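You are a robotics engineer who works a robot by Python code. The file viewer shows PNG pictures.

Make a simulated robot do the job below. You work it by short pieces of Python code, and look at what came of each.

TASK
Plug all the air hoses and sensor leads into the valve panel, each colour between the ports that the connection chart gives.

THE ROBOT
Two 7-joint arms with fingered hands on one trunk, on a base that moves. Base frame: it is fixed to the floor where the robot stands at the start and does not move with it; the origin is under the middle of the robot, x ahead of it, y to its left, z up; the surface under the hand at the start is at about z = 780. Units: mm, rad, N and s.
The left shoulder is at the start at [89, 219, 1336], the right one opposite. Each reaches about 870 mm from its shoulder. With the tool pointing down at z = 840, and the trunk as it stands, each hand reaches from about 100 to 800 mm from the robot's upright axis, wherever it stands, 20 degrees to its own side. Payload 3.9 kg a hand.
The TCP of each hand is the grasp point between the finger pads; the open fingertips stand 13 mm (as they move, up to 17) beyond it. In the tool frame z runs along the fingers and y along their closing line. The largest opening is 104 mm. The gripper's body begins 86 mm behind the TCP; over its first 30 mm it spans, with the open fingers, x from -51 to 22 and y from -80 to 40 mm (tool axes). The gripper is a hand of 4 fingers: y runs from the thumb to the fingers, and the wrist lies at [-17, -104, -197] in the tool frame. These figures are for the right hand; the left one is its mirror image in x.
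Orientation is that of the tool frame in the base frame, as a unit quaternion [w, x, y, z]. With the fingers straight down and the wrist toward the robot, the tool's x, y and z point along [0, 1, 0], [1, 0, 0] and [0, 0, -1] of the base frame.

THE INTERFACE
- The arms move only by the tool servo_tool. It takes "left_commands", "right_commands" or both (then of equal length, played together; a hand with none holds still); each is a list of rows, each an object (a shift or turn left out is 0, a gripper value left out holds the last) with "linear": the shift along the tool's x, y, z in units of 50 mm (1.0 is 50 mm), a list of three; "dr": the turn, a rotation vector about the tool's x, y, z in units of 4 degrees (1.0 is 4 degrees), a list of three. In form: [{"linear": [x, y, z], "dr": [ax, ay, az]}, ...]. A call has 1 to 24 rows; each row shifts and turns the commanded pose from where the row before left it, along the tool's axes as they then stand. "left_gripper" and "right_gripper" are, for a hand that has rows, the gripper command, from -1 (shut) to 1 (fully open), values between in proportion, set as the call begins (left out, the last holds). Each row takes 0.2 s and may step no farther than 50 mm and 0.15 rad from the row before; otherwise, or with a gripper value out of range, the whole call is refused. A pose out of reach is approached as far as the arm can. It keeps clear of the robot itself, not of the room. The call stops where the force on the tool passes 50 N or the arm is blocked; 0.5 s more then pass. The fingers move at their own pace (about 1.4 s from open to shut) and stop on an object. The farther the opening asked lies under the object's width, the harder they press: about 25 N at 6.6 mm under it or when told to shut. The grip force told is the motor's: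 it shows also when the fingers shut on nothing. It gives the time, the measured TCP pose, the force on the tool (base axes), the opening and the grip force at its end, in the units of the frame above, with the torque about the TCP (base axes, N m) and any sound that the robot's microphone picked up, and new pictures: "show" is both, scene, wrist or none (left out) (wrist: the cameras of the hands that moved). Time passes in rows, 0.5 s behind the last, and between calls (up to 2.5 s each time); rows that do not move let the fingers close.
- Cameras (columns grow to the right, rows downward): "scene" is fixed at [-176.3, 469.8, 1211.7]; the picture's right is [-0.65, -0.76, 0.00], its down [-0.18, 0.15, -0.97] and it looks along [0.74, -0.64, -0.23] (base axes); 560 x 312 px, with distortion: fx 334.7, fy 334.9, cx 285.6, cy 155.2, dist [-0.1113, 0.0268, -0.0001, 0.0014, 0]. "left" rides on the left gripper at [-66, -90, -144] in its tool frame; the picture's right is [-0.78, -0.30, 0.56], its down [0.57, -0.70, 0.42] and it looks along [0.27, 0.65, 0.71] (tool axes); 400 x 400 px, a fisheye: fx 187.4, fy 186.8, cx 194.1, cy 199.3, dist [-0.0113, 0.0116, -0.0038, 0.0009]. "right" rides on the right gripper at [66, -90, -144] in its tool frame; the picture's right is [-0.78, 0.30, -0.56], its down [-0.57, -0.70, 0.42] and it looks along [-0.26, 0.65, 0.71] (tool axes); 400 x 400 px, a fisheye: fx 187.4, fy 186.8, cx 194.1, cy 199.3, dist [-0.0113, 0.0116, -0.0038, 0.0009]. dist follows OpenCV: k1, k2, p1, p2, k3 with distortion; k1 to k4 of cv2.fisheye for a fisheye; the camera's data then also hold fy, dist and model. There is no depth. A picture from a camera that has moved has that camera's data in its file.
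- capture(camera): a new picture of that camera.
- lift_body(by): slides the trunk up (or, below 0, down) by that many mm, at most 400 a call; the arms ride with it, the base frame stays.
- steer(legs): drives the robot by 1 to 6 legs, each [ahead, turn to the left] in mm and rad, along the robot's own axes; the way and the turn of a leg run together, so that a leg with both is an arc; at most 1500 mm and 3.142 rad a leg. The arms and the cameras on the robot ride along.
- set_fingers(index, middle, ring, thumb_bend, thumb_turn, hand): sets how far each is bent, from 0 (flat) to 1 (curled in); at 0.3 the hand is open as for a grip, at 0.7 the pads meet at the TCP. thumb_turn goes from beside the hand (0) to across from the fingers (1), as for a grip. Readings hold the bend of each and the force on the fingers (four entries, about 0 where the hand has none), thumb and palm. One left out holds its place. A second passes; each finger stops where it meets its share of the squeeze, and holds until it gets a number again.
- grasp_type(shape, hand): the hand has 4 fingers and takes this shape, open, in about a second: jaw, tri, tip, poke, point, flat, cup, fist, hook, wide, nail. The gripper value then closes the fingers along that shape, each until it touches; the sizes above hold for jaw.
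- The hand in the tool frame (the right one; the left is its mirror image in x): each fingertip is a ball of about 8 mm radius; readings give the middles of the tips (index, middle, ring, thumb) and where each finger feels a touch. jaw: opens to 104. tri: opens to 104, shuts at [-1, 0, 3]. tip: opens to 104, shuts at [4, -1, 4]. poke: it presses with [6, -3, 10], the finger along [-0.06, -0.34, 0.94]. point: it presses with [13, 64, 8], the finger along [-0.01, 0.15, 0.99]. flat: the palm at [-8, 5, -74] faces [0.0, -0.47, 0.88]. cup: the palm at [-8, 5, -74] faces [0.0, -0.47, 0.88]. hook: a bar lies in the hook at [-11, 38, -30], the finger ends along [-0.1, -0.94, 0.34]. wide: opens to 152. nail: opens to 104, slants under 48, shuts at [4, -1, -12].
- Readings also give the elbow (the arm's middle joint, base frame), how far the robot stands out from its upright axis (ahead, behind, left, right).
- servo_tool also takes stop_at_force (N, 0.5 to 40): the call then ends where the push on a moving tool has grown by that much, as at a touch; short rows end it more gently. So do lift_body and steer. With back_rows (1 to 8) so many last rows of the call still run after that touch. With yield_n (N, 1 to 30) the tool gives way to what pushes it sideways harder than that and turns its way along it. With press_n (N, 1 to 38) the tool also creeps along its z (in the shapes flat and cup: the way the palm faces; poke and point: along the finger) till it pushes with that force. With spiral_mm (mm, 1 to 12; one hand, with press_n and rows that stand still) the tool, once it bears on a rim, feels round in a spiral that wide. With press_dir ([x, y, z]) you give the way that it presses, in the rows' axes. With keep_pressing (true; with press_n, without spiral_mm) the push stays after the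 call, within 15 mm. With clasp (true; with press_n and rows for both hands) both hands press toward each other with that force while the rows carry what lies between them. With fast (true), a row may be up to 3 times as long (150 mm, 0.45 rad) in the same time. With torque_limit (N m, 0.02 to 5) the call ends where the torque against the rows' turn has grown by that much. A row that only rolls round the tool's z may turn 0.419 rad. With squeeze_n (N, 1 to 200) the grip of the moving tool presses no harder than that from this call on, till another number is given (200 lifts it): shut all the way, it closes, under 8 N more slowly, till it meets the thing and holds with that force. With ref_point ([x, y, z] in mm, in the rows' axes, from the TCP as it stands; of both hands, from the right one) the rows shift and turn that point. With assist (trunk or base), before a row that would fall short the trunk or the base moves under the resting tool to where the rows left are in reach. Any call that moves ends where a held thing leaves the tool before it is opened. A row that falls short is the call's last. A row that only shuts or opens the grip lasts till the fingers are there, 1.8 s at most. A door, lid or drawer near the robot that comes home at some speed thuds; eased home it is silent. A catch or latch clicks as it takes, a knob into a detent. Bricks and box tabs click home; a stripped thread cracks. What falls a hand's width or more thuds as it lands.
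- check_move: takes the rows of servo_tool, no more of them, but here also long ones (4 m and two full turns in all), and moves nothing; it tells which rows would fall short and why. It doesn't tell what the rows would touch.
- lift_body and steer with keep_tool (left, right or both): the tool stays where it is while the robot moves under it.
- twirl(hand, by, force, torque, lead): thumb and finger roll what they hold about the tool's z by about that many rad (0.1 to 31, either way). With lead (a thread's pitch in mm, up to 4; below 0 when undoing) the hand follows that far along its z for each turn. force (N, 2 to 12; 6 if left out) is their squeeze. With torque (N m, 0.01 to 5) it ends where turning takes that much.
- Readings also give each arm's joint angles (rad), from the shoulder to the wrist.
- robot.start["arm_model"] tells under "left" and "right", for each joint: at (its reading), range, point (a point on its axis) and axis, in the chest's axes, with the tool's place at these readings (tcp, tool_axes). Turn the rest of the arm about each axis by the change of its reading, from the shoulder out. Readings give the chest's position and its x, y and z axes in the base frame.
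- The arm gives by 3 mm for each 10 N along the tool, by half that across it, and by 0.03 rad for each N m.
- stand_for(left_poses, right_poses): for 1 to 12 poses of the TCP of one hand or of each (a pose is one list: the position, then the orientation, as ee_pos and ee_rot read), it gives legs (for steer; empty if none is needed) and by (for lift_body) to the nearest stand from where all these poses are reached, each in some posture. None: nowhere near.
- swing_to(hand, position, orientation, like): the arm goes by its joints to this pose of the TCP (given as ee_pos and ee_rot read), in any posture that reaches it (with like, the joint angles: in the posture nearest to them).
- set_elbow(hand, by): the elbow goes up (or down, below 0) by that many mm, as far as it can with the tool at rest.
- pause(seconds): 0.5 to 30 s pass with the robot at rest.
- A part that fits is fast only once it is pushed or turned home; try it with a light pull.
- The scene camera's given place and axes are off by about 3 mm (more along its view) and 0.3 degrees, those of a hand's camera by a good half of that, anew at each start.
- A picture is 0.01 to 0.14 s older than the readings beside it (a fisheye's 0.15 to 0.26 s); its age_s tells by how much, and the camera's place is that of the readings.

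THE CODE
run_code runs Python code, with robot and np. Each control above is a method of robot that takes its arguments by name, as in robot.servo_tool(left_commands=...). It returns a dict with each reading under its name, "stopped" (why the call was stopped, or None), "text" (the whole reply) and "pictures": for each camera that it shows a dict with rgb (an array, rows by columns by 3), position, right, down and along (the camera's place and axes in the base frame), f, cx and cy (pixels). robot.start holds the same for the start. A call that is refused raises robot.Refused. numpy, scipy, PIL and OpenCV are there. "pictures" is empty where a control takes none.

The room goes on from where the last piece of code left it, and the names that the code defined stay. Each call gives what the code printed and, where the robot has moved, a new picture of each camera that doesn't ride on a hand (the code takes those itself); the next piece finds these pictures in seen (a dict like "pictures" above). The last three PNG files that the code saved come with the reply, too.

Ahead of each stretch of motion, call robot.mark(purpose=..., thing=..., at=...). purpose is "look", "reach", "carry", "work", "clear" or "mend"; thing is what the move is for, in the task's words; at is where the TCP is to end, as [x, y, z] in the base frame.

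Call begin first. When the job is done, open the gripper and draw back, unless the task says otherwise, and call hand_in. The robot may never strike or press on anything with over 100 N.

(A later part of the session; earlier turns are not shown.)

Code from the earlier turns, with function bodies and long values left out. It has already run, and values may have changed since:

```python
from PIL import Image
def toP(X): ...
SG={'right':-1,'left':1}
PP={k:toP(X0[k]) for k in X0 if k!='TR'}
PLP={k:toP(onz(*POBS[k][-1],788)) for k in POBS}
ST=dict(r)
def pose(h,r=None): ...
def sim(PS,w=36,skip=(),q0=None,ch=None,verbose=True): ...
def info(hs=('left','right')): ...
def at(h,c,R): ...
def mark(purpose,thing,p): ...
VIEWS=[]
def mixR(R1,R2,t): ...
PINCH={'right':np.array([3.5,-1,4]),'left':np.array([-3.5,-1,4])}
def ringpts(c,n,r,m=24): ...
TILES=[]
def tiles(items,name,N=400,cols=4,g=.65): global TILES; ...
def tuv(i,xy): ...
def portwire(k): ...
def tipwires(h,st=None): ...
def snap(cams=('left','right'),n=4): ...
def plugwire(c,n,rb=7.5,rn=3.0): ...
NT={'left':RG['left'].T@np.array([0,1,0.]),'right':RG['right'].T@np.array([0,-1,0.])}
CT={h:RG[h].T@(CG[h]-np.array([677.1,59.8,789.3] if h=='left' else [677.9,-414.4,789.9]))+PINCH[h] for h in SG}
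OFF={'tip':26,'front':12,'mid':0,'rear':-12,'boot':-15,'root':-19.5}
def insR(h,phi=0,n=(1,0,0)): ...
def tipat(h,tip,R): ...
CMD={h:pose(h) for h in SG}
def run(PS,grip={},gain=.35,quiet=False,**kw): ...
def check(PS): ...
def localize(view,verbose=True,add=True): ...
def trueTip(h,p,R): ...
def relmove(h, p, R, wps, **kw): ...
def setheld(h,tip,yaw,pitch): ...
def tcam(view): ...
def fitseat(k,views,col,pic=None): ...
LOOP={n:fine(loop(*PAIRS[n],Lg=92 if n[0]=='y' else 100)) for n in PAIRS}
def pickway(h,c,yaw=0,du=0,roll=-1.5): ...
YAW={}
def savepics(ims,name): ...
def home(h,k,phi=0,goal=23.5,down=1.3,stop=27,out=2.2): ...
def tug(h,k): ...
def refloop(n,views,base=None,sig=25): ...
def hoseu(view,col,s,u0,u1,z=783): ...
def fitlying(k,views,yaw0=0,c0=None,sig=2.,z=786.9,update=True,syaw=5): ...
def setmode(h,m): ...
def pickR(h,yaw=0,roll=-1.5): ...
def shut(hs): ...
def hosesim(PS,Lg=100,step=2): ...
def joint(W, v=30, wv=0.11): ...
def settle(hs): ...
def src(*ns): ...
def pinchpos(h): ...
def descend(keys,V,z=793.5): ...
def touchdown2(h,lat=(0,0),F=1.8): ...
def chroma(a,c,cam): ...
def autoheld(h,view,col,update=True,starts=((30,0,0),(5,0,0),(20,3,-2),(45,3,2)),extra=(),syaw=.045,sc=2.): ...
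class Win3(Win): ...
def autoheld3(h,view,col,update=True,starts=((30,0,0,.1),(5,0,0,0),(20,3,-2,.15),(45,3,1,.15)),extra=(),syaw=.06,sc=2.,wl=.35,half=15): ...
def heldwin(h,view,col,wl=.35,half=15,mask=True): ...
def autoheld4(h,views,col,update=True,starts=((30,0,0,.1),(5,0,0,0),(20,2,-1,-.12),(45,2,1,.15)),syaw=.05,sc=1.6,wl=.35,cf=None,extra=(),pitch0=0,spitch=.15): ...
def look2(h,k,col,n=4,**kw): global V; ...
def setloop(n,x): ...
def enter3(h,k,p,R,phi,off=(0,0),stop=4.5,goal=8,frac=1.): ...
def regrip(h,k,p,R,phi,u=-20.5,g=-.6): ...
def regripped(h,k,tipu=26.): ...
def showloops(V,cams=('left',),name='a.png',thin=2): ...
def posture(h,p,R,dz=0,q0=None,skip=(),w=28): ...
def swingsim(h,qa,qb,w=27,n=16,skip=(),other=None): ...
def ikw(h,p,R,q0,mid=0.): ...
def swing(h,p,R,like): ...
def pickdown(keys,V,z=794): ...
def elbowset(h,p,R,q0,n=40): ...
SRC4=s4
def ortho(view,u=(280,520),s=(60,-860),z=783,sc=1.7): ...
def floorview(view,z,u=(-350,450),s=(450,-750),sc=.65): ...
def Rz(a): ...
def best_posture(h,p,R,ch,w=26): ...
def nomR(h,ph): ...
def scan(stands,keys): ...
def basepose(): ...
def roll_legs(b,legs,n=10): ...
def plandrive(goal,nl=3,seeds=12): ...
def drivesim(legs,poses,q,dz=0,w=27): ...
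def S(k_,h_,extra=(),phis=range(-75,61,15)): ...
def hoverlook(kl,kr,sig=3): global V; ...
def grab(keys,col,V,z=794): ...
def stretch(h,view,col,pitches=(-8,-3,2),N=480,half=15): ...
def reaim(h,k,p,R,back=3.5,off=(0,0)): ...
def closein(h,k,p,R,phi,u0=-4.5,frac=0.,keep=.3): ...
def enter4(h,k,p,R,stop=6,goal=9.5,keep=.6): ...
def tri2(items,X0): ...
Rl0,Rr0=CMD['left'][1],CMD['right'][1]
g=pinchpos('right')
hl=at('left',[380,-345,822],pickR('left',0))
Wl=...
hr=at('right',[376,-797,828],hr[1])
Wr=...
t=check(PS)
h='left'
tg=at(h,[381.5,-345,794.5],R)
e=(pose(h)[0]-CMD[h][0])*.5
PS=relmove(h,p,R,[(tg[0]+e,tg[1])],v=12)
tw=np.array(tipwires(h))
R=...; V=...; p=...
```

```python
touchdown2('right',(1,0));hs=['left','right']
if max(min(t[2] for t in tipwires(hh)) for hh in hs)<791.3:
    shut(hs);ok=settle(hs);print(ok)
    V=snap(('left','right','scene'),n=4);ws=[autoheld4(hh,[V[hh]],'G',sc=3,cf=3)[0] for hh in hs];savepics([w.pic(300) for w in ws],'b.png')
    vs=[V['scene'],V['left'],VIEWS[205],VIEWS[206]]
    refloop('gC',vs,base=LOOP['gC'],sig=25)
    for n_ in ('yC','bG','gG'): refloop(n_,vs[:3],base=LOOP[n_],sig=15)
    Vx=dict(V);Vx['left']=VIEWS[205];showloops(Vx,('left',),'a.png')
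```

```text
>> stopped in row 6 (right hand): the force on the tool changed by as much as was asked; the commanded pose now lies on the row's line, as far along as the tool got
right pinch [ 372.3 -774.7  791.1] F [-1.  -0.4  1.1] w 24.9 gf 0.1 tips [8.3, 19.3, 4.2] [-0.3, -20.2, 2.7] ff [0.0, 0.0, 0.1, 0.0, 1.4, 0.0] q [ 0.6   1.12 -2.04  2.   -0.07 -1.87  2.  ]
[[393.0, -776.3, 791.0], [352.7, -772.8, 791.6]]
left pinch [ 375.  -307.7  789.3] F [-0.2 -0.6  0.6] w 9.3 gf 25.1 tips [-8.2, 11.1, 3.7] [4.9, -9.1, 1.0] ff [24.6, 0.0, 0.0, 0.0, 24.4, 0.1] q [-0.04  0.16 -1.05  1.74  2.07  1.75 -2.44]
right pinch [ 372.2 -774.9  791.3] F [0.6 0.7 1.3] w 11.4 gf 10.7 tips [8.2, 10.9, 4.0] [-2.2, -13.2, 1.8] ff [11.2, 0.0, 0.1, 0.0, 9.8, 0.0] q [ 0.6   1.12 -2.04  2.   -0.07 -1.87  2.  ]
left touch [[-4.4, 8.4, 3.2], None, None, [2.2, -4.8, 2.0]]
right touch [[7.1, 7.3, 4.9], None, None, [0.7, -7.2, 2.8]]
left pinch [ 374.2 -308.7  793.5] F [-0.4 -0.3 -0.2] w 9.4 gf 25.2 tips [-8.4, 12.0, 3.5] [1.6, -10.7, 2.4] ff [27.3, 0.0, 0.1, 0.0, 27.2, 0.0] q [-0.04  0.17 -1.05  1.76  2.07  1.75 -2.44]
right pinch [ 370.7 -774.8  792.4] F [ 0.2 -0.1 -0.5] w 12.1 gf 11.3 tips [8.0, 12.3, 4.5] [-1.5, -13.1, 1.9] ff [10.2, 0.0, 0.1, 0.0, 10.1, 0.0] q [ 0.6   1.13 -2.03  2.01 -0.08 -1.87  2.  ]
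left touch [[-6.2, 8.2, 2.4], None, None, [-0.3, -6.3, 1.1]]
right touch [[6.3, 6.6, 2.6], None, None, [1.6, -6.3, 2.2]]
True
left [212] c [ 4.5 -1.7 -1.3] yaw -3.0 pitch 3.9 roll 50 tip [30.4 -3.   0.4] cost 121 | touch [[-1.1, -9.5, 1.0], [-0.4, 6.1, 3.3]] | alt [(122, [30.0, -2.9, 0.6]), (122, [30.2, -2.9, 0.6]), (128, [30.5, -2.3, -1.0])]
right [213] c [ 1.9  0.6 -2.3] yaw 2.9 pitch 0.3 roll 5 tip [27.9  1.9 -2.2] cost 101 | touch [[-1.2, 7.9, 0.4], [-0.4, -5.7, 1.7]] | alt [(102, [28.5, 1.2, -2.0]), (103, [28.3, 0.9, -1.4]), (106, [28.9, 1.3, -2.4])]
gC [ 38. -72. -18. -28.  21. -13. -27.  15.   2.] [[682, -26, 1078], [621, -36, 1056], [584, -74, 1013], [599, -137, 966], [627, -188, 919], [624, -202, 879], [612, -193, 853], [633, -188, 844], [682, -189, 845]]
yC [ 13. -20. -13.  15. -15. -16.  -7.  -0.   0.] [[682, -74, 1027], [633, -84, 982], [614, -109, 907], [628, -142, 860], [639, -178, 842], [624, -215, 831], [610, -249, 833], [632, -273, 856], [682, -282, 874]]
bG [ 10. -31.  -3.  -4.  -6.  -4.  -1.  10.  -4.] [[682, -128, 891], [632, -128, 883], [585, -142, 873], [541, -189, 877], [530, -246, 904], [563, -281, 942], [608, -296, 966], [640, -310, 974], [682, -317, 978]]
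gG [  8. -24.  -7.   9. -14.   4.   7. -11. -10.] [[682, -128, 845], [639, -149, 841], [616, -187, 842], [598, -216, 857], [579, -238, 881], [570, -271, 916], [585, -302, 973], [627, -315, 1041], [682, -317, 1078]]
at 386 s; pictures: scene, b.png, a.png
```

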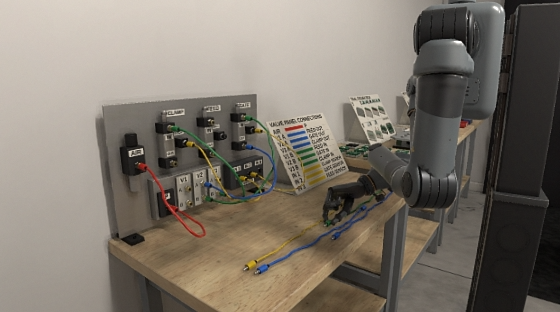

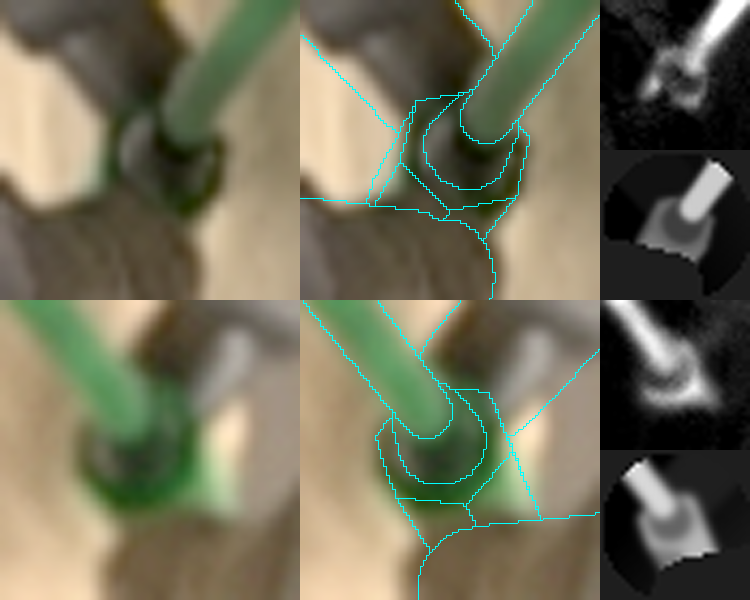

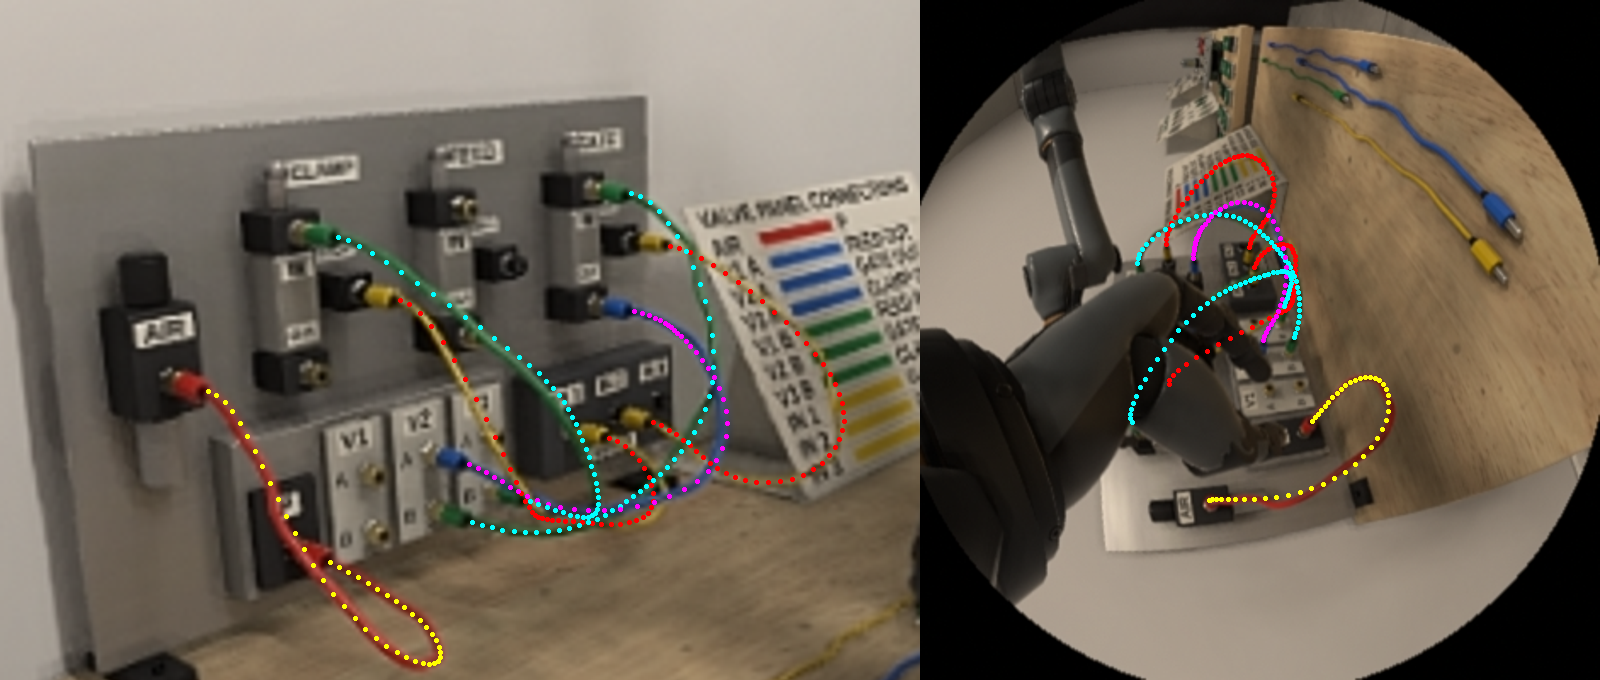

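```python
setheld('left',[30.3,-2,0],-2,3);setheld('right',[28.3,1,-.5],2,4)
phl,phr=0,-5;Rl0,Rr0=CMD['left'][1],CMD['right'][1];Rl1=insR('left',phl);Rr1=insR('right',phr);A=PP['V1B'];A2=PP['FI']
Wl=[at('left',[377,-306,830],Rl0),at('left',[405,-262,895],mixR(Rl0,Rl1,.22)),at('left',[455,-150,935],mixR(Rl0,Rl1,.6)),at('left',[535,-62,915],mixR(Rl0,Rl1,.95)),at('left',[620,-64,866],Rl1),tipat('left',A+[-10,0,0],Rl1)]
Wr=[at('right',[376,-771,830],Rr0),at('right',[432,-712,905],mixR(Rr0,Rr1,.2)),at('right',[505,-555,985],mixR(Rr0,Rr1,.55)),at('right',[535,-350,1065],mixR(Rr0,Rr1,.9)),at('right',[600,-195,1085],Rr1),tipat('right',A2+[-14,0,0],Rr1)]
PS=joint({'left':Wl,'right':Wr},v=38,wv=.115)
sim(PS,w=12,skip=('V1B','FI'));t=check(PS);X=hosesim(PS)
```

```text
left n 23 ikerr 40 margin (np.float64(0.0), 8, 5) q [ 0.56  0.88 -0.74  1.19  2.21 -0.57 -2.22] [('~yC', (-2.4, 21, 29)), ('chest', (8.2, 2, 64)), ('~bG', (17.3, 22, 7)), ('~gC', (21.3, 18, 39))]
right n 23 ikerr 0 margin (np.float64(0.06), 11, 4) q [ 1.58  0.42 -1.7   1.49  0.44 -0.74  0.67] [('table', (22.5, 0, 10)), ('Fcyl', (45.0, 22, 0)), ('chest', (58.9, 6, 67)), ('FS', (60.8, 22, 10))]
arm-arm (56, 0)
check: every row is in reach
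0:d435 low[373, -539, 783] 2:d428 low[380, -519, 810] 4:d419 low[392, -479, 843] 6:d411 low[398, -411, 869] 8:d398 low[401, -340, 888] 10:d379 low[405, -295, 896] 12:d362 low[412, -207, 902] 14:d336 low[428, -149, 900] 16:d293 low[445, -128, 885] 18:d260 low[485, -99, 866] 20:d255 low[542, -83, 850] 22:d254 low[581, -85, 838] 22:d254 low[581, -85, 838]
at 386 s; pictures: scene
```

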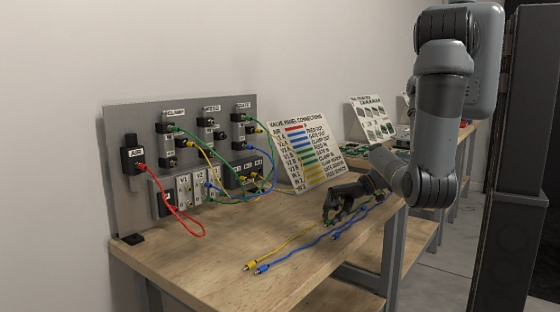

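```python
def tryL(Wl,Wr,**kw):
    PS=joint({'left':Wl,'right':Wr},v=38,wv=.115);sim(PS,w=12,**kw);return PS
Wr=[at('right',[376,-771,830],Rr0),at('right',[435,-685,900],mixR(Rr0,Rr1,.25)),at('right',[510,-480,995],mixR(Rr0,Rr1,.62)),at('right',[535,-320,1065],mixR(Rr0,Rr1,.92)),at('right',[600,-195,1085],Rr1),tipat('right',A2+[-14,0,0],Rr1)]
for a,b,c in [([410,-235,865],[450,-75,915],[520,-25,925]),([420,-240,865],[470,-100,890],[540,-45,895])]:
  for m1,m2 in [(.3,.72),(.45,.85)]:
    Wl=[at('left',[378,-305,828],Rl0),at('left',a,mixR(Rl0,Rl1,m1)),at('left',b,mixR(Rl0,Rl1,m2)),at('left',c,Rl1),at('left',[620,-58,864],Rl1),tipat('left',A+[-10,0,0],Rl1)]
    PS=joint({'left':Wl,'right':Wr},v=38,wv=.115);print(a,m1);sim({'left':PS['left']},w=12,skip=('V1B','FI'))
```

```text
[410, -235, 865] 0.3
left n 23 ikerr 0 margin (np.float64(0.05), 9, 5) q [ 0.52  0.85 -0.66  1.2   2.11 -0.6  -2.17] [('~yC', (-1.5, 21, 29)), ('chest', (16.9, 2, 64)), ('~bG', (17.3, 22, 7)), ('table', (23.6, 0, 10))]
arm-arm (59, 0)
[410, -235, 865] 0.45
left n 25 ikerr 0 margin (np.float64(0.12), 9, 4) q [ 0.47  0.79 -0.54  1.21  1.96 -0.65 -2.12] [('~yC', (-1.5, 23, 29)), ('chest', (14.6, 3, 64)), ('~bG', (17.3, 24, 7)), ('table', (24.0, 0, 10))]
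arm-arm (59, 0)
[420, -240, 865] 0.3
left n 23 ikerr 0 margin (np.float64(0.03), 10, 5) q [ 0.65  0.93 -0.91  1.16  2.45 -0.53 -2.34] [('~yC', (-1.0, 21, 29)), ('~bG', (17.3, 22, 7)), ('chest', (17.6, 2, 64)), ('table', (23.6, 0, 10))]
arm-arm (59, 0)
[420, -240, 865] 0.45
left n 25 ikerr 0 margin (np.float64(0.09), 10, 5) q [ 0.6   0.91 -0.81  1.18  2.31 -0.55 -2.27] [('~yC', (-1.0, 23, 29)), ('chest', (14.9, 3, 64)), ('~bG', (17.3, 24, 7)), ('table', (24.0, 0, 10))]
arm-arm (59, 0)
at 386 s; pictures: none, as the robot has not moved
```

```python
phl=6;Rl1=insR('left',phl)
Wl=[at('left',[378,-305,828],Rl0),at('left',[410,-235,868],mixR(Rl0,Rl1,.42)),at('left',[450,-80,915],mixR(Rl0,Rl1,.83)),at('left',[522,-32,925],Rl1),at('left',[620,-56,866],Rl1),tipat('left',A+[-11,1,1],Rl1)]
Wr=[at('right',[376,-771,828],Rr0),at('right',[437,-680,895],mixR(Rr0,Rr1,.28)),at('right',[515,-470,990],mixR(Rr0,Rr1,.66)),at('right',[540,-315,1062],mixR(Rr0,Rr1,.94)),at('right',[600,-195,1085],Rr1),tipat('right',A2+[-14,0,0],Rr1)]
PS=tryL(Wl,Wr,skip=('V1B','FI'));t=check(PS);X=hosesim(PS)
if 'every row' in t:
    mark('carry','green air hose to V1 B and FEED IN',Wl[-1][0])
    r=run(PS);info();h='left';k='V1B';phi=phl
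    p,R=look2(h,k,'G',starts=((30,0,0,.1),(5,0,0,0),(50,1,-1,.2),(45,-1,1,-.1)),spitch=.2,cf=4,sc=2)
    savepics([stretch(h,V[h],'G',pitches=(-5,0,5,10))],'b.png')
```

```text
left n 25 ikerr 0 margin (np.float64(0.11), 9, 4) q [ 0.43  0.68 -0.35  1.12  1.93 -0.8  -2.16] [('~yC', (5.8, 24, 9)), ('chest', (14.0, 3, 64)), ('~bG', (21.1, 24, 6)), ('~r', (22.3, 24, 52))]
right n 25 ikerr 0 margin (np.float64(0.1), 1, 6) q [ 1.58  0.42 -1.7   1.49  0.44 -0.74  0.67] [('table', (23.6, 0, 10)), ('Fcyl', (45.0, 24, 0)), ('chest', (53.1, 9, 67)), ('~y0', (58.9, 14, 0))]
arm-arm (56, 0)
check: every row is in reach
0:d435 low[374, -539, 783] 2:d432 low[374, -525, 792] 4:d426 low[375, -478, 806] 6:d421 low[378, -444, 821] 8:d416 low[381, -381, 844] 10:d412 low[389, -324, 869] 12:d400 low[391, -248, 887] 14:d375 low[391, -186, 895] 16:d346 low[402, -148, 901] 18:d305 low[420, -122, 900] 20:d265 low[464, -98, 873] 22:d258 low[543, -78, 850] 24:d254 low[580, -84, 839] 24:d254 low[580, -84, 839]
left end err [ 1.9 -1.5 -1.5] [-0.25 -0.06 -0.22]
right end err [ 1.9 -2.1 -5.2] [ 0.21  0.24 -0.25]
left pinch [673.7 -67.7 846.1] F [-0.3 -0.2 -0.8] w 9.3 gf 25.0 tips [-7.9, 10.3, 2.4] [7.1, -8.1, 1.1] ff [22.7, 0.0, 0.0, 0.0, 22.4, 0.1] q [ 0.43  0.67 -0.32  1.13  1.9  -0.82 -2.15]
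right pinch [ 672.8 -173.1 1075. ] F [ 0.3  0.1 -0.6] w 11.8 gf 11.6 tips [8.7, 10.5, 3.7] [2.3, -14.2, 3.0] ff [9.5, 0.1, 0.0, 0.1, 9.6, 0.0] q [ 1.58  0.42 -1.7   1.49  0.44 -0.73  0.68]
loc v215 [-0.56 -0.4   0.2   0.06 -0.11 -0.06] {'FI': [2.0, -1.5]} rms 0.3
left [215] c [ 6.5 -0.7 -0. ] yaw -3.8 pitch 7.3 roll 57 tip [32.2 -2.4  3.3] cost 80 | touch [[0.1, -7.8, 1.5], [2.1, 5.6, 5.8]] | alt [(85, [31.5, -2.4, 3.4]), (231, [29.0, 1.9, -2.3]), (238, [28.7, 0.3, -3.8])]
tip-port [-7.6 -1.1  3. ] [ 0.996 -0.028  0.081]
at 394 s; pictures: scene, a.png, b.png
```

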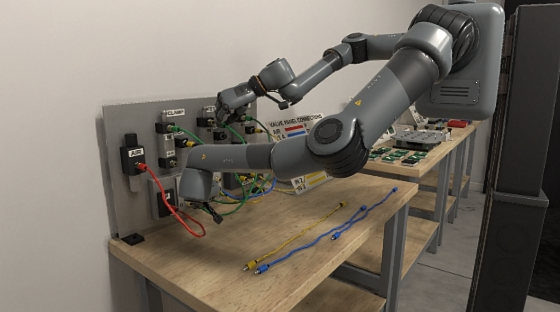

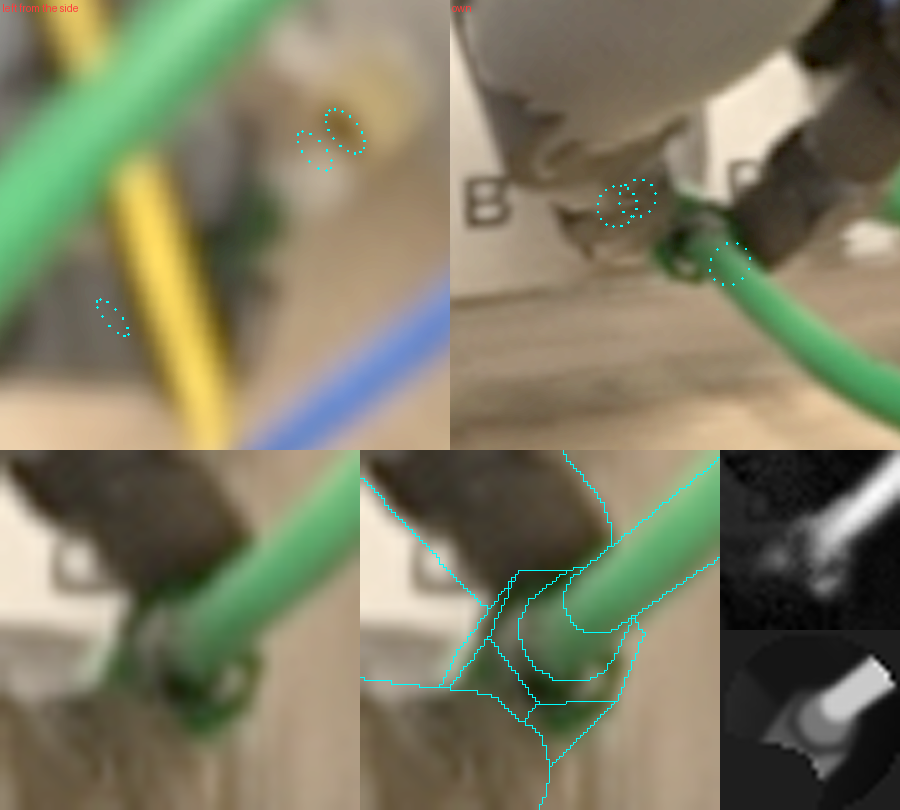

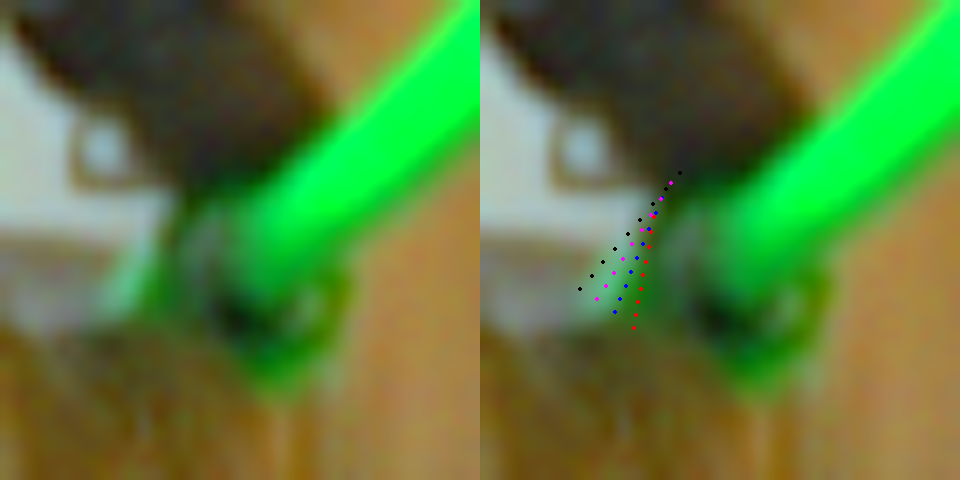

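```python
mark('work','green air hose plug into V1 B',tipat(h,PP[k]+[13,0,0],R)[0])
setheld(h,[32,-2.2,3.0],-3.3,7)
v,p,R=closein(h,k,p,R,phi,u0=-4.5,frac=.5)
def bothlook(h,k,n=8,half=24):
    global V
    o='left' if h=='right' else 'right';V=snap((h,o,'scene'),n=n);p,R=localize(V[h]);localize(V[o]);c,nn=p+R@CT[h],R@NT[h]
    W_=plugwire(c,nn,7,3.8)[:4]+portwire(k);its=[]
    for cam in (o,'scene'): its+=[(tcam(V[cam]),PP[k]-[10,0,0],half*(1.5 if cam=='scene' else 1),[],cam),(tcam(V[cam]),PP[k]-[10,0,0],half*(1.5 if cam=='scene' else 1),W_,cam)]
    tiles(its,'a.png',N=400,cols=4);savepics([np.array(Image.open('a.png')),stretch(h,V[h],COLH,pitches=(0,5,10,15),N=400)],'a.png');print('tip-port',(trueTip(h,p,R)[0]-PP[k]).round(1),nn.round(3));return p,R
COLH='G';p,R=bothlook(h,k)
```

```text
loc v217 [-0.3  -0.05  0.67 -0.03 -0.06 -0.03] {'FI': [0.6, -1.4], 'FO': [0.4, -1.3], 'FS': [0.6, -1.2]} rms 0.2
before port [-4.7  0.5 -0.6] err [-0.1 -0.3 -1.4]
loc v218 [-0.3  -0.05  0.67 -0.03 -0.06 -0.03] {'FI': [0.6, -1.4], 'FO': [0.4, -1.3], 'FS': [0.6, -1.2]} rms 0.2
loc v219 [-0.04 -0.05  1.46  0.07 -0.03 -0.  ] {'CO': [-0.4, -2.5], 'FO': [-0.1, -1.5], 'V3A': [0.3, -1.4]} rms 0.7
tip-port [-4.7  0.5 -0.6] [ 0.999 -0.005  0.04 ]
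at 395 s; pictures: scene, a.png
```

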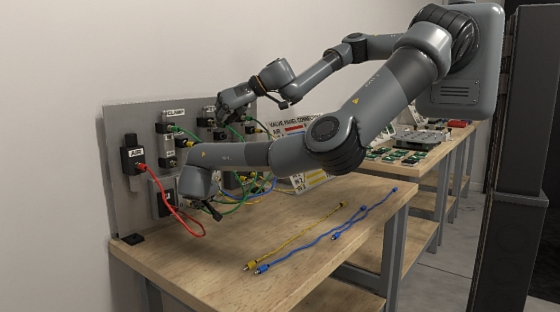

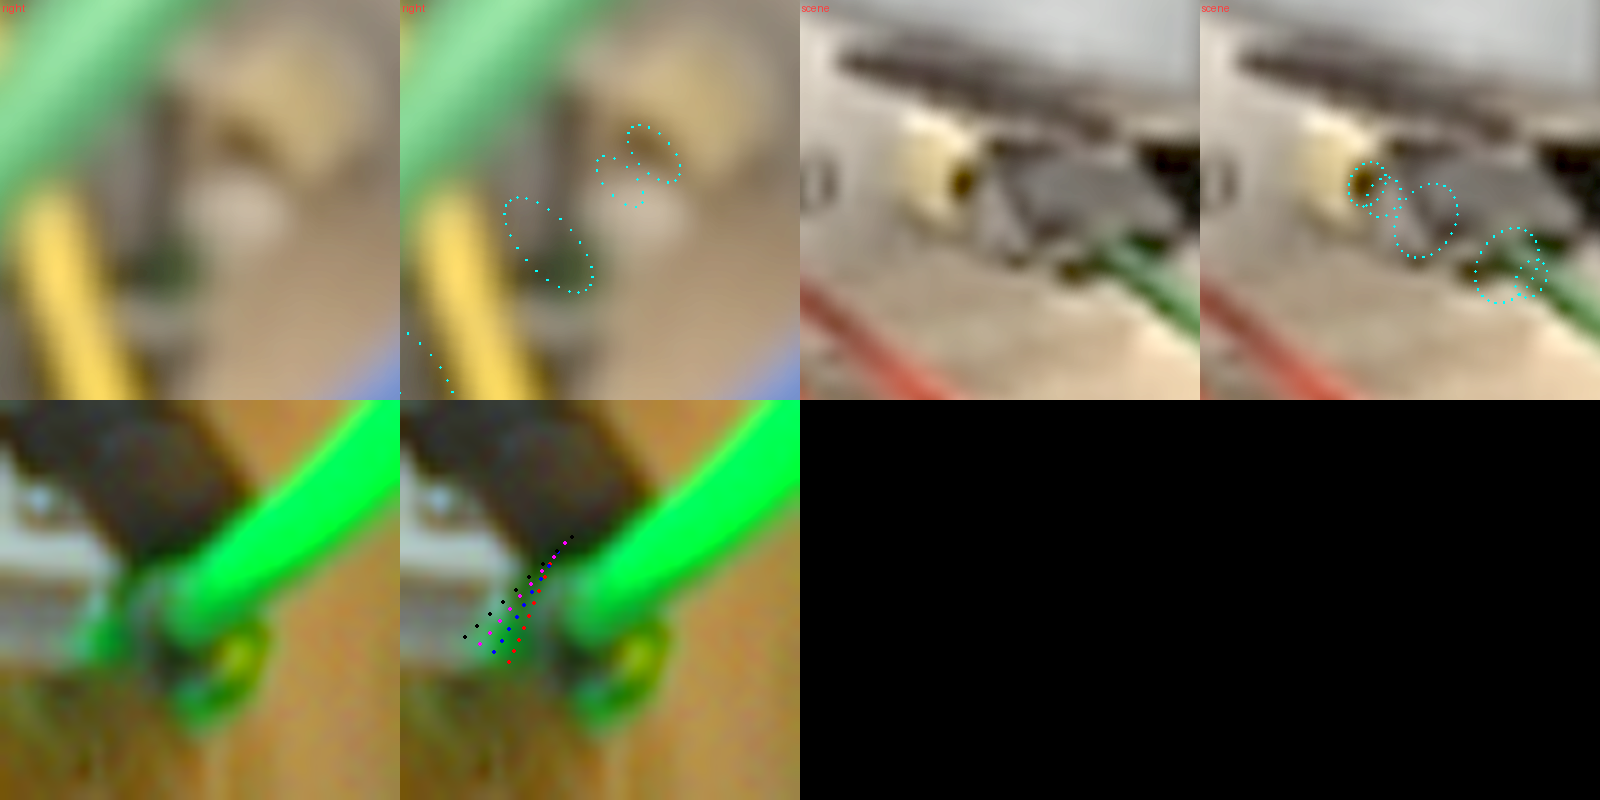

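```python
OFF['nmid']=21.;OFF['front']=12.
ex=[(TILES[0][0],(p,R),'nmid',tuv(0,(252,223)),.45)]
s4=SRC4.replace("for ro,dx,dz,pi in starts]","for ro,dx,dz,pi in starts]").replace("mid[2]-2.7+dz,0,pi,","mid[2]-2.7+dz,yaw0,pi,").replace("n[1]/syaw","(n[1]-yaw0)/syaw").replace("port=None):","port=None,yaw0=0):").replace("np.radians(ro),0,-.1]","np.radians(ro),-yaw0,-.1]");exec(s4);SRC4=s4
stD=((55,0,0,.15),(35,0,0,.1),(60,2,-1,.2),(45,-2,1,.1))
w1=autoheld4(h,[V[h]],'G',update=False,starts=stD,syaw=.12,yaw0=-.2,cf=4,sc=2.5,spitch=.2)
w2=autoheld4(h,[V[h]],'G',starts=stD,syaw=.12,yaw0=-.2,cf=4,sc=2.5,spitch=.2,extra=ex)
print('tip-port',(trueTip(h,p,R)[0]-PP[k]).round(1),trueTip(h,p,R)[1].round(3));info([h])
c,nn=p+R@CT[h],R@NT[h];W_=plugwire(c,nn,7,3.8)[:4]+portwire(k)
tiles([(tcam(V['right']),PP[k]-[10,0,0],24,W_,'right'),(tcam(V['scene']),PP[k]-[10,0,0],36,W_,'scene')],'b.png',N=450,cols=2)
savepics([w1[0].pic(360),w2[0].pic(360),np.array(Image.open('b.png'))],'b.png')
```

```text
left [218] c [ 6.6 -2.1  0.6] yaw -8.2 pitch 1.9 roll 50 tip [32.3 -5.8  1.5] cost 76 | touch [[0.0, -8.4, 0.4], [1.6, 4.9, 5.0]] | alt [(78, [31.8, -5.6, 1.2]), (78, [32.1, -5.6, 1.2]), (223, [25.2, -9.6, 5.0])]
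left [218] c [ 9.1 -3.3 -0. ] yaw -9.8 pitch 0.0 roll 51 tip [34.7 -7.7 -0. ] cost 80 | touch [[0.0, -8.4, 0.4], [1.6, 4.9, 5.0]] | alt [(82, [34.9, -7.5, -0.2]), (82, [35.1, -7.5, -0.2]), (239, [31.0, -10.8, 4.4])]
tip-port [-2.  -5.2 -3.3] [ 0.989 -0.13  -0.068]
left pinch [676.6 -67.1 843.4] F [ 1.  -0.1 -1.5] w 9.3 gf 24.5 tips [-7.9, 10.3, 2.4] [7.1, -8.1, 1.1] ff [22.7, 0.0, 0.0, 0.0, 22.5, 0.0] q [ 0.45  0.67 -0.35  1.11  1.88 -0.81 -2.1 ]
at 395 s; pictures: b.png
```

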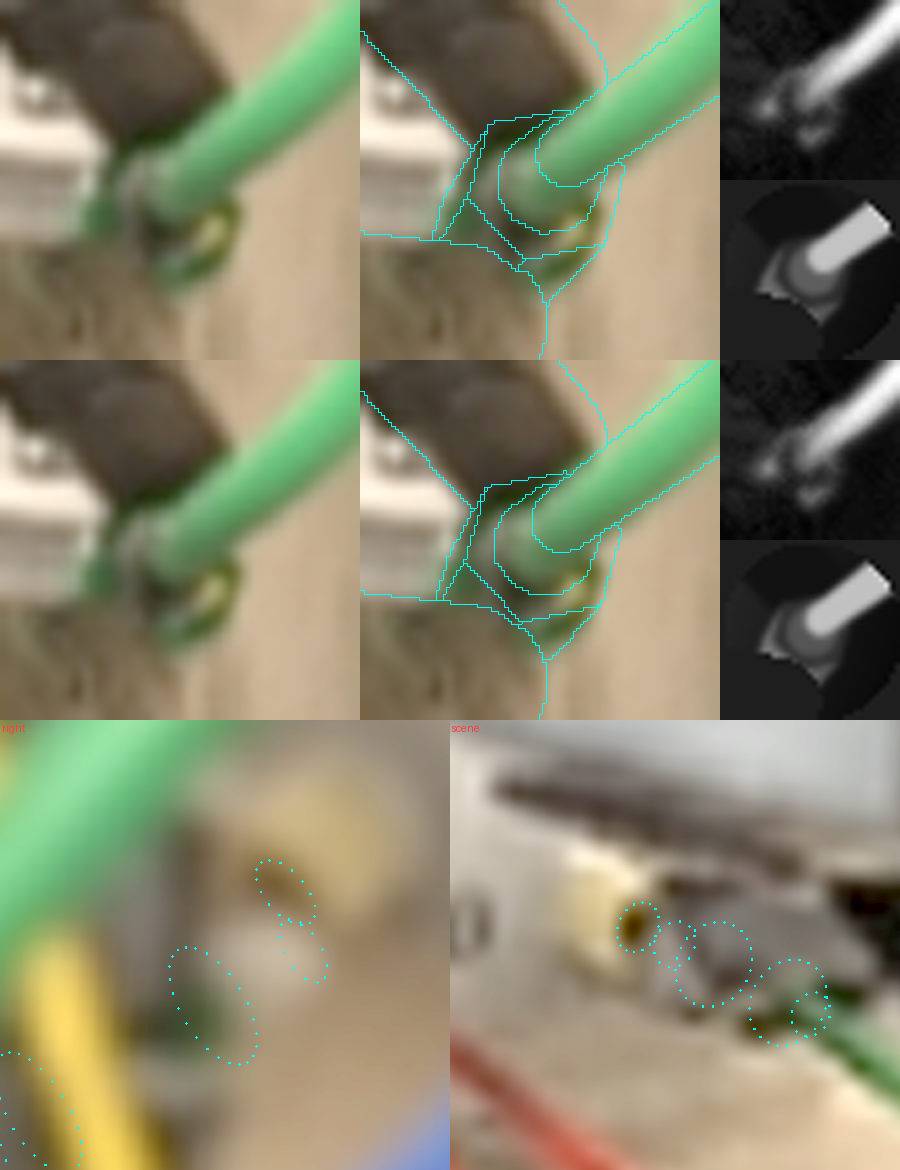

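```python
setheld(h,[33,-6.5,1.0],-9,1.5)
v,p,R=closein(h,k,p,R,phi,u0=-4.5,frac=.85);p,R=bothlook(h,k,n=6);info([h])
```

```text
loc v221 [-0.43  0.02  1.17 -0.03 -0.13 -0.04] {'FI': [1.0, -2.5], 'FO': [0.3, -2.0]} rms 0.4
before port [-5.7 -1.   0.9] err [-1.1 -1.   0.1]
loc v222 [-0.43  0.01  1.17 -0.03 -0.12 -0.04] {'FI': [1.0, -2.4], 'FO': [0.3, -2.0]} rms 0.4
loc v223 [ 0.07 -0.05  1.18 -0.02 -0.06  0.  ] {'CO': [-0.8, -2.4], 'FO': [0.0, -1.5], 'V1A': [1.8, -1.6], 'V3A': [0.3, -1.4]} rms 1.1
tip-port [-5.7 -1.   0.9] [ 1.    -0.02  -0.009]
left pinch [674.3 -67.4 844.9] F [-0.8  0.8  0.5] w 9.3 gf 25.2 tips [-7.9, 10.3, 2.4] [7.1, -8.1, 1.1] ff [22.9, 0.0, 0.0, 0.1, 22.6, 0.0] q [ 0.37  0.68 -0.35  1.24  1.83 -0.66 -2.03]
at 396 s; pictures: scene, a.png
```

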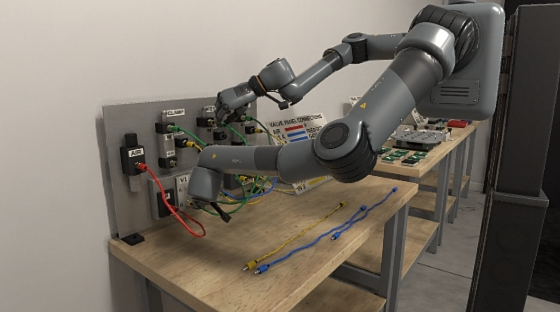

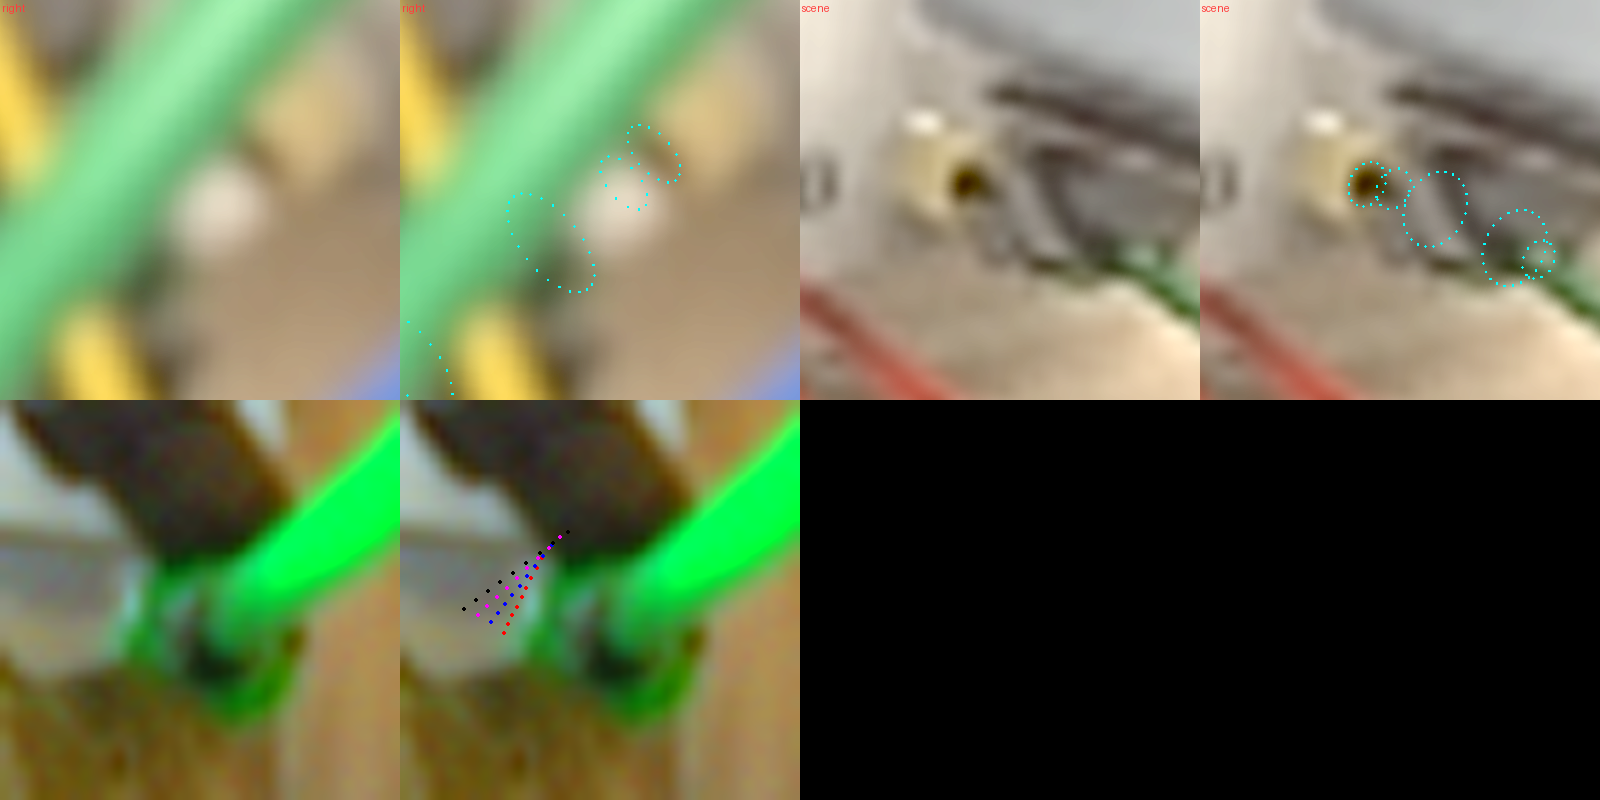

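```python
CT[h]=CT[h]+R.T@np.array([0,-.7,-2.2]);print((trueTip(h,p,R)[0]-PP[k]).round(1))
ok=enter4(h,k,p,R,stop=6);print('in',ok)
if ok:
    ok=home(h,k,phi,down=.5,out=1.5);print('snap',ok)
    if ok: print('held',tug(h,k))
```

```text
[-5.7 -1.7 -1.3]
>> stopped in row 8 (left hand): the force on the tool changed by as much as was asked; the commanded pose now lies on the row's line, as far along as the tool got
left tip-port (reading) [ 3.8  1.5 -1. ] n [ 1.    -0.018 -0.01 ] F [-2.2  2.1  0.1] T [-0.01  0.    0.01] gf 25.5 ff [23.2, 0.0, 0.0, 0.0, 24.1, 0.0] touch [[-6.4, 6.0, 2.9], None, None, [4.1, -4.7, 2.6]]
in False
at 398 s; pictures: scene
```

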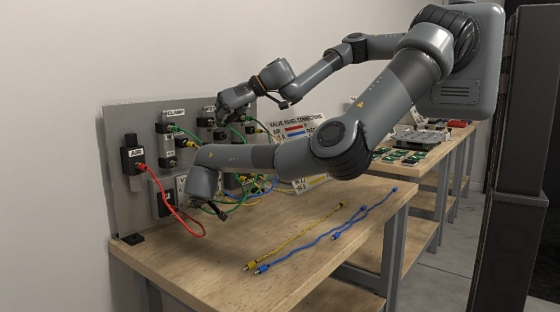

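```python
ok=home(h,k,phi,down=.5,out=1.5,stop=24);print('snap',ok)
if ok: print('held',tug(h,k))
```

```text
>> stopped in row 8 (left hand): the force on the tool changed by as much as was asked; the commanded pose now lies on the row's line, as far along as the tool got
left tip-port (reading) [ 7.4  0.8 -2.4] n [ 1.    -0.024 -0.016] F [-8.3  0.3  0.9] T [-0.06  0.03  0.04] gf 25.1 ff [26.3, 0.0, 0.1, 0.1, 25.5, 0.0] touch [[-6.0, 5.8, 3.3], None, None, [3.4, -4.6, 2.0]]
snap False
at 400 s; pictures: scene
```

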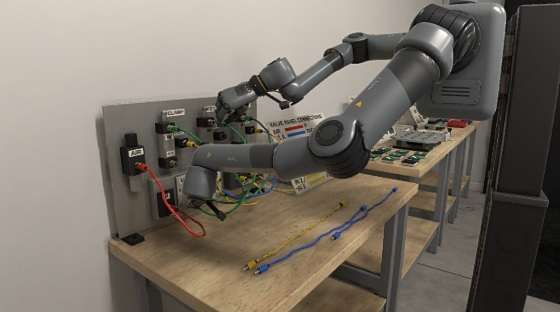

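```python
p,R=bothlook(h,k,n=6);info([h])
w1=autoheld4(h,[V[h]],'G',update=False,starts=stD,syaw=.12,yaw0=-.15,cf=6,sc=2.5,spitch=.2)
tiles([(tcam(V[h]),PP[k]-[25,0,0],28,[ringpts(PP[k]-[31,0,0],[1,0,0],7.3,18),ringpts(PP[k]-[37,0,0],[1,0,0],7.3,18)]+portwire(k),'own'),(tcam(V['scene']),PP[k]-[25,0,0],36,[ringpts(PP[k]-[31,0,0],[1,0,0],7.3,18)]+portwire(k),'scene')],'b.png',N=500,cols=2)
savepics([np.array(Image.open('b.png')),w1[0].pic(360)],'b.png')
```

```text
loc v225 [-0.34  0.11  1.19 -0.05 -0.1  -0.03] {'FI': [0.7, -2.2], 'FO': [0.1, -1.9]} rms 0.5
loc v226 [ 0.18  0.29  1.92  0.08 -0.05 -0.01] {'CO': [-0.3, -3.0], 'FO': [-0.6, -2.3], 'V3A': [-0.1, -2.1]} rms 0.6
tip-port [ 7.1  0.8 -1.2] [ 1.    -0.025 -0.014]
left pinch [687.  -64.8 845.1] F [-8.3  0.3  0.9] w 9.4 gf 25.1 tips [-7.9, 10.3, 2.4] [7.1, -8.1, 1.1] ff [26.3, 0.0, 0.1, 0.1, 25.5, 0.0] q [ 0.43  0.65 -0.34  1.15  1.82 -0.7  -2.05]
left [225] c [ 7.5 -1.1 -1.5] yaw -9.5 pitch 8.3 roll 56 tip [32.9 -5.3  2.2] cost 78 | touch [[-0.6, -7.1, 0.0], [3.0, 5.3, 5.7]] | alt [(79, [32.0, -5.5, 2.2]), (81, [31.7, -5.9, 1.9]), (84, [29.8, -5.6, -0.3])]
at 401 s; pictures: a.png, b.png
```

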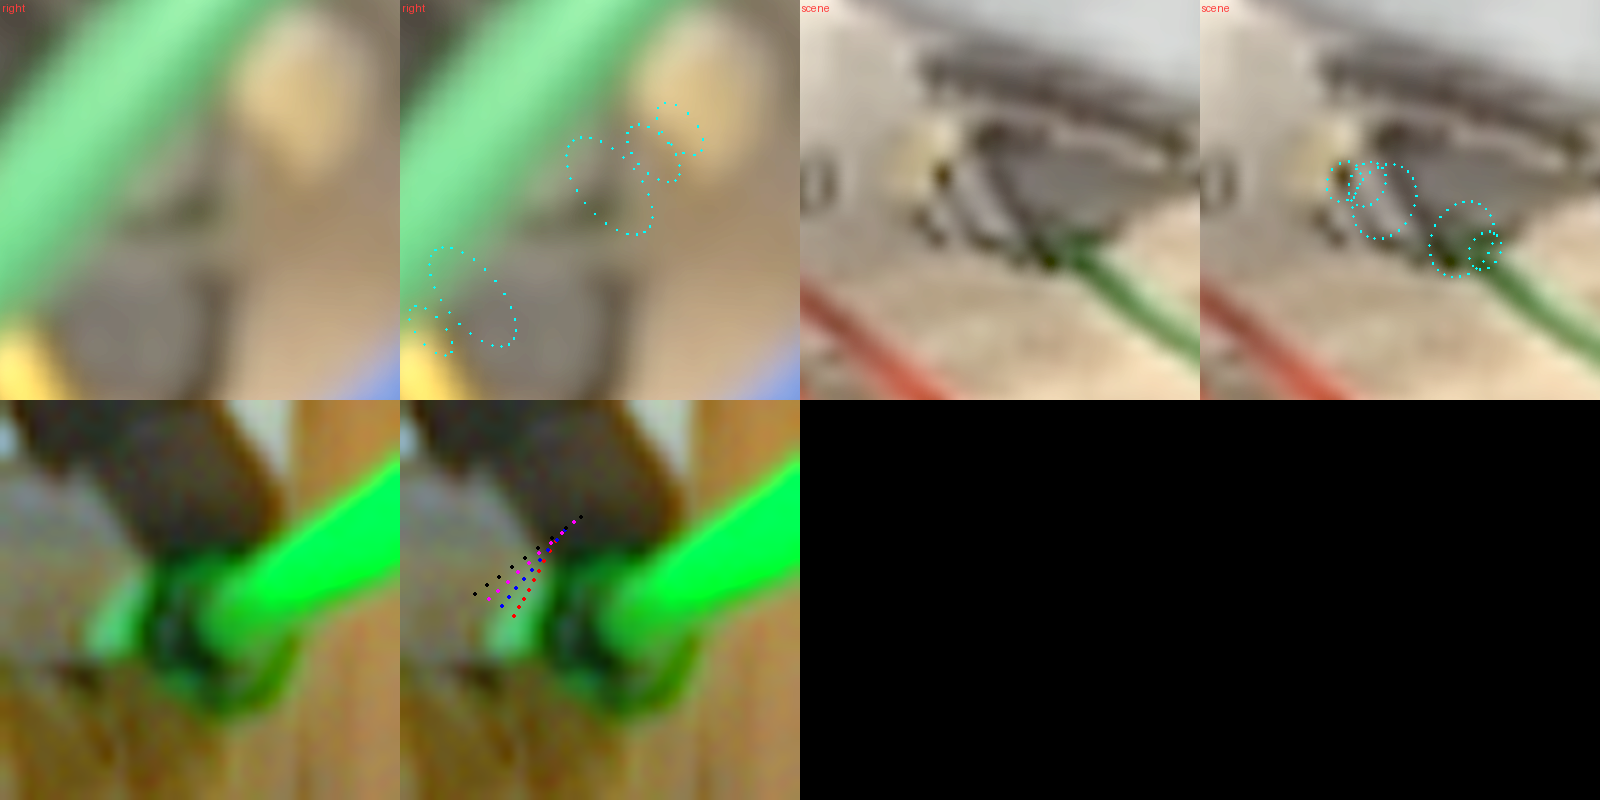

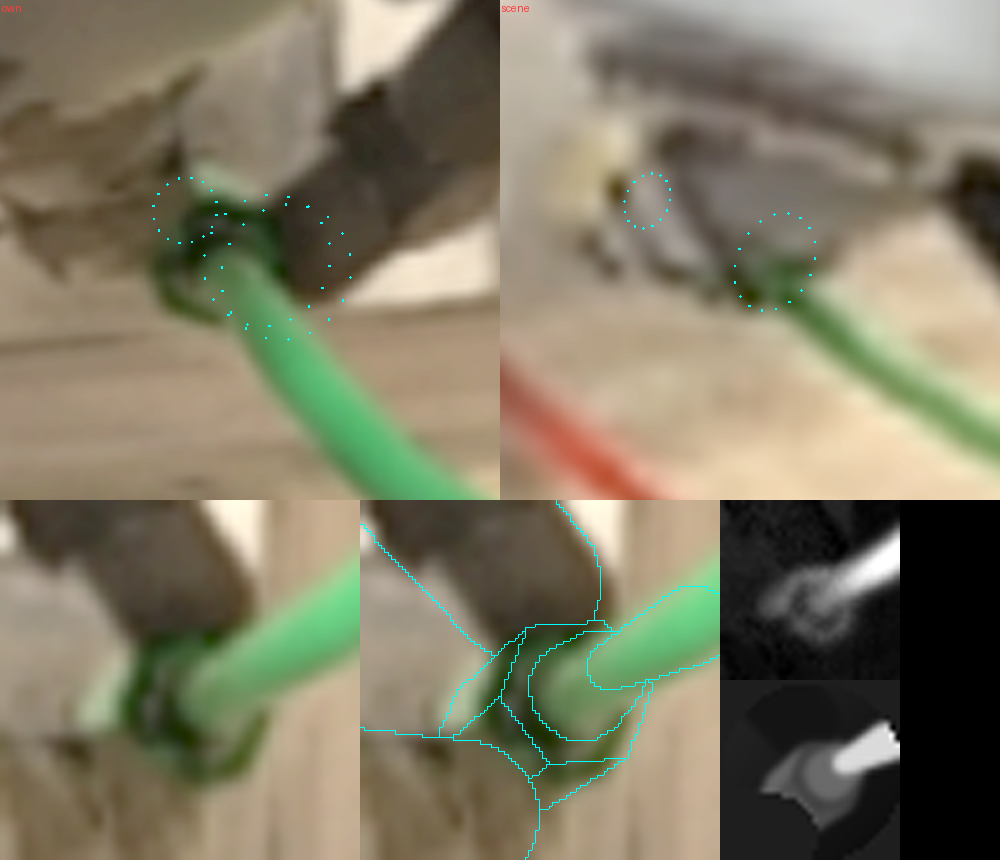

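```python
def regrip2(h,k,p,R,phi,u=-21,g=-.58,comp=3):
    setheld(h,[27,0,26*np.sin(np.radians(comp))],0,comp);R2=insR(h,phi);w_=np.array([0,SG[h]*np.sin(np.radians(phi)),np.cos(np.radians(phi))])
    F=toP(ST[h+'_force']);pc,Rc=CMD[h];Re=Rc@R.T;a,b=at(h,PP[k]+[u,0,0]-.5*w_,R2);rel=F*np.array([.45,.25,.25]);print('shift',(a+R2@PINCH[h]-p-R@PINCH[h]).round(1))
    tg=(pc+(a-p)+rel,Re@b)
    if F[0]<-4: run({h:[(pc+rel*.85,Rc)]},gain=0,quiet=True)
    p0=CMD[h][0]
    run({h:[(p0,Rc),(p0+(tg[0]-p0)*.2,mixR(Rc,tg[1],.2)),(p0+(tg[0]-p0)*.65,mixR(Rc,tg[1],.65)),tg]},grip={h:g},gain=0,quiet=True);info([h])
    v=snap((h,),n=3)[h];p,R=localize(v);print('pinch-port',(p+R@PINCH[h]-PP[k]).round(1));return v,p,R
mark('mend','green air hose plug at V1 B: grip anew on its axis',at(h,PP[k]+[-21,0,0],R)[0])
v,p,R=regrip2(h,k,p,R,phi);savepics(fitseat(k,[v],'G'),'a.png')
```

```text
shift [ 5.5 -3.7 -1.7]
left pinch [693.6 -68.4 843.8] F [ 0.4 -0.1  0.1] w 22.2 gf 0.1 tips [-7.9, 18.0, 4.6] [-0.1, -20.2, 3.5] ff [0.1, 0.0, 0.1, 0.0, 0.1, 0.0] q [ 0.53  0.6  -0.29  0.95  1.88 -0.89 -2.24]
loc v228 [ 0.19  0.41  0.5  -0.06 -0.01  0.02] {'FI': [-0.6, -0.5], 'FO': [-1.2, -0.6]} rms 0.4
pinch-port [-19.4   0.3  -0.8]
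V1B front face past port face -4.6 +-0.7 yaw -6.5 pitch 1.8 roll 32 [-0.1  0.2] cost 196
at 404 s; pictures: scene, a.png
```

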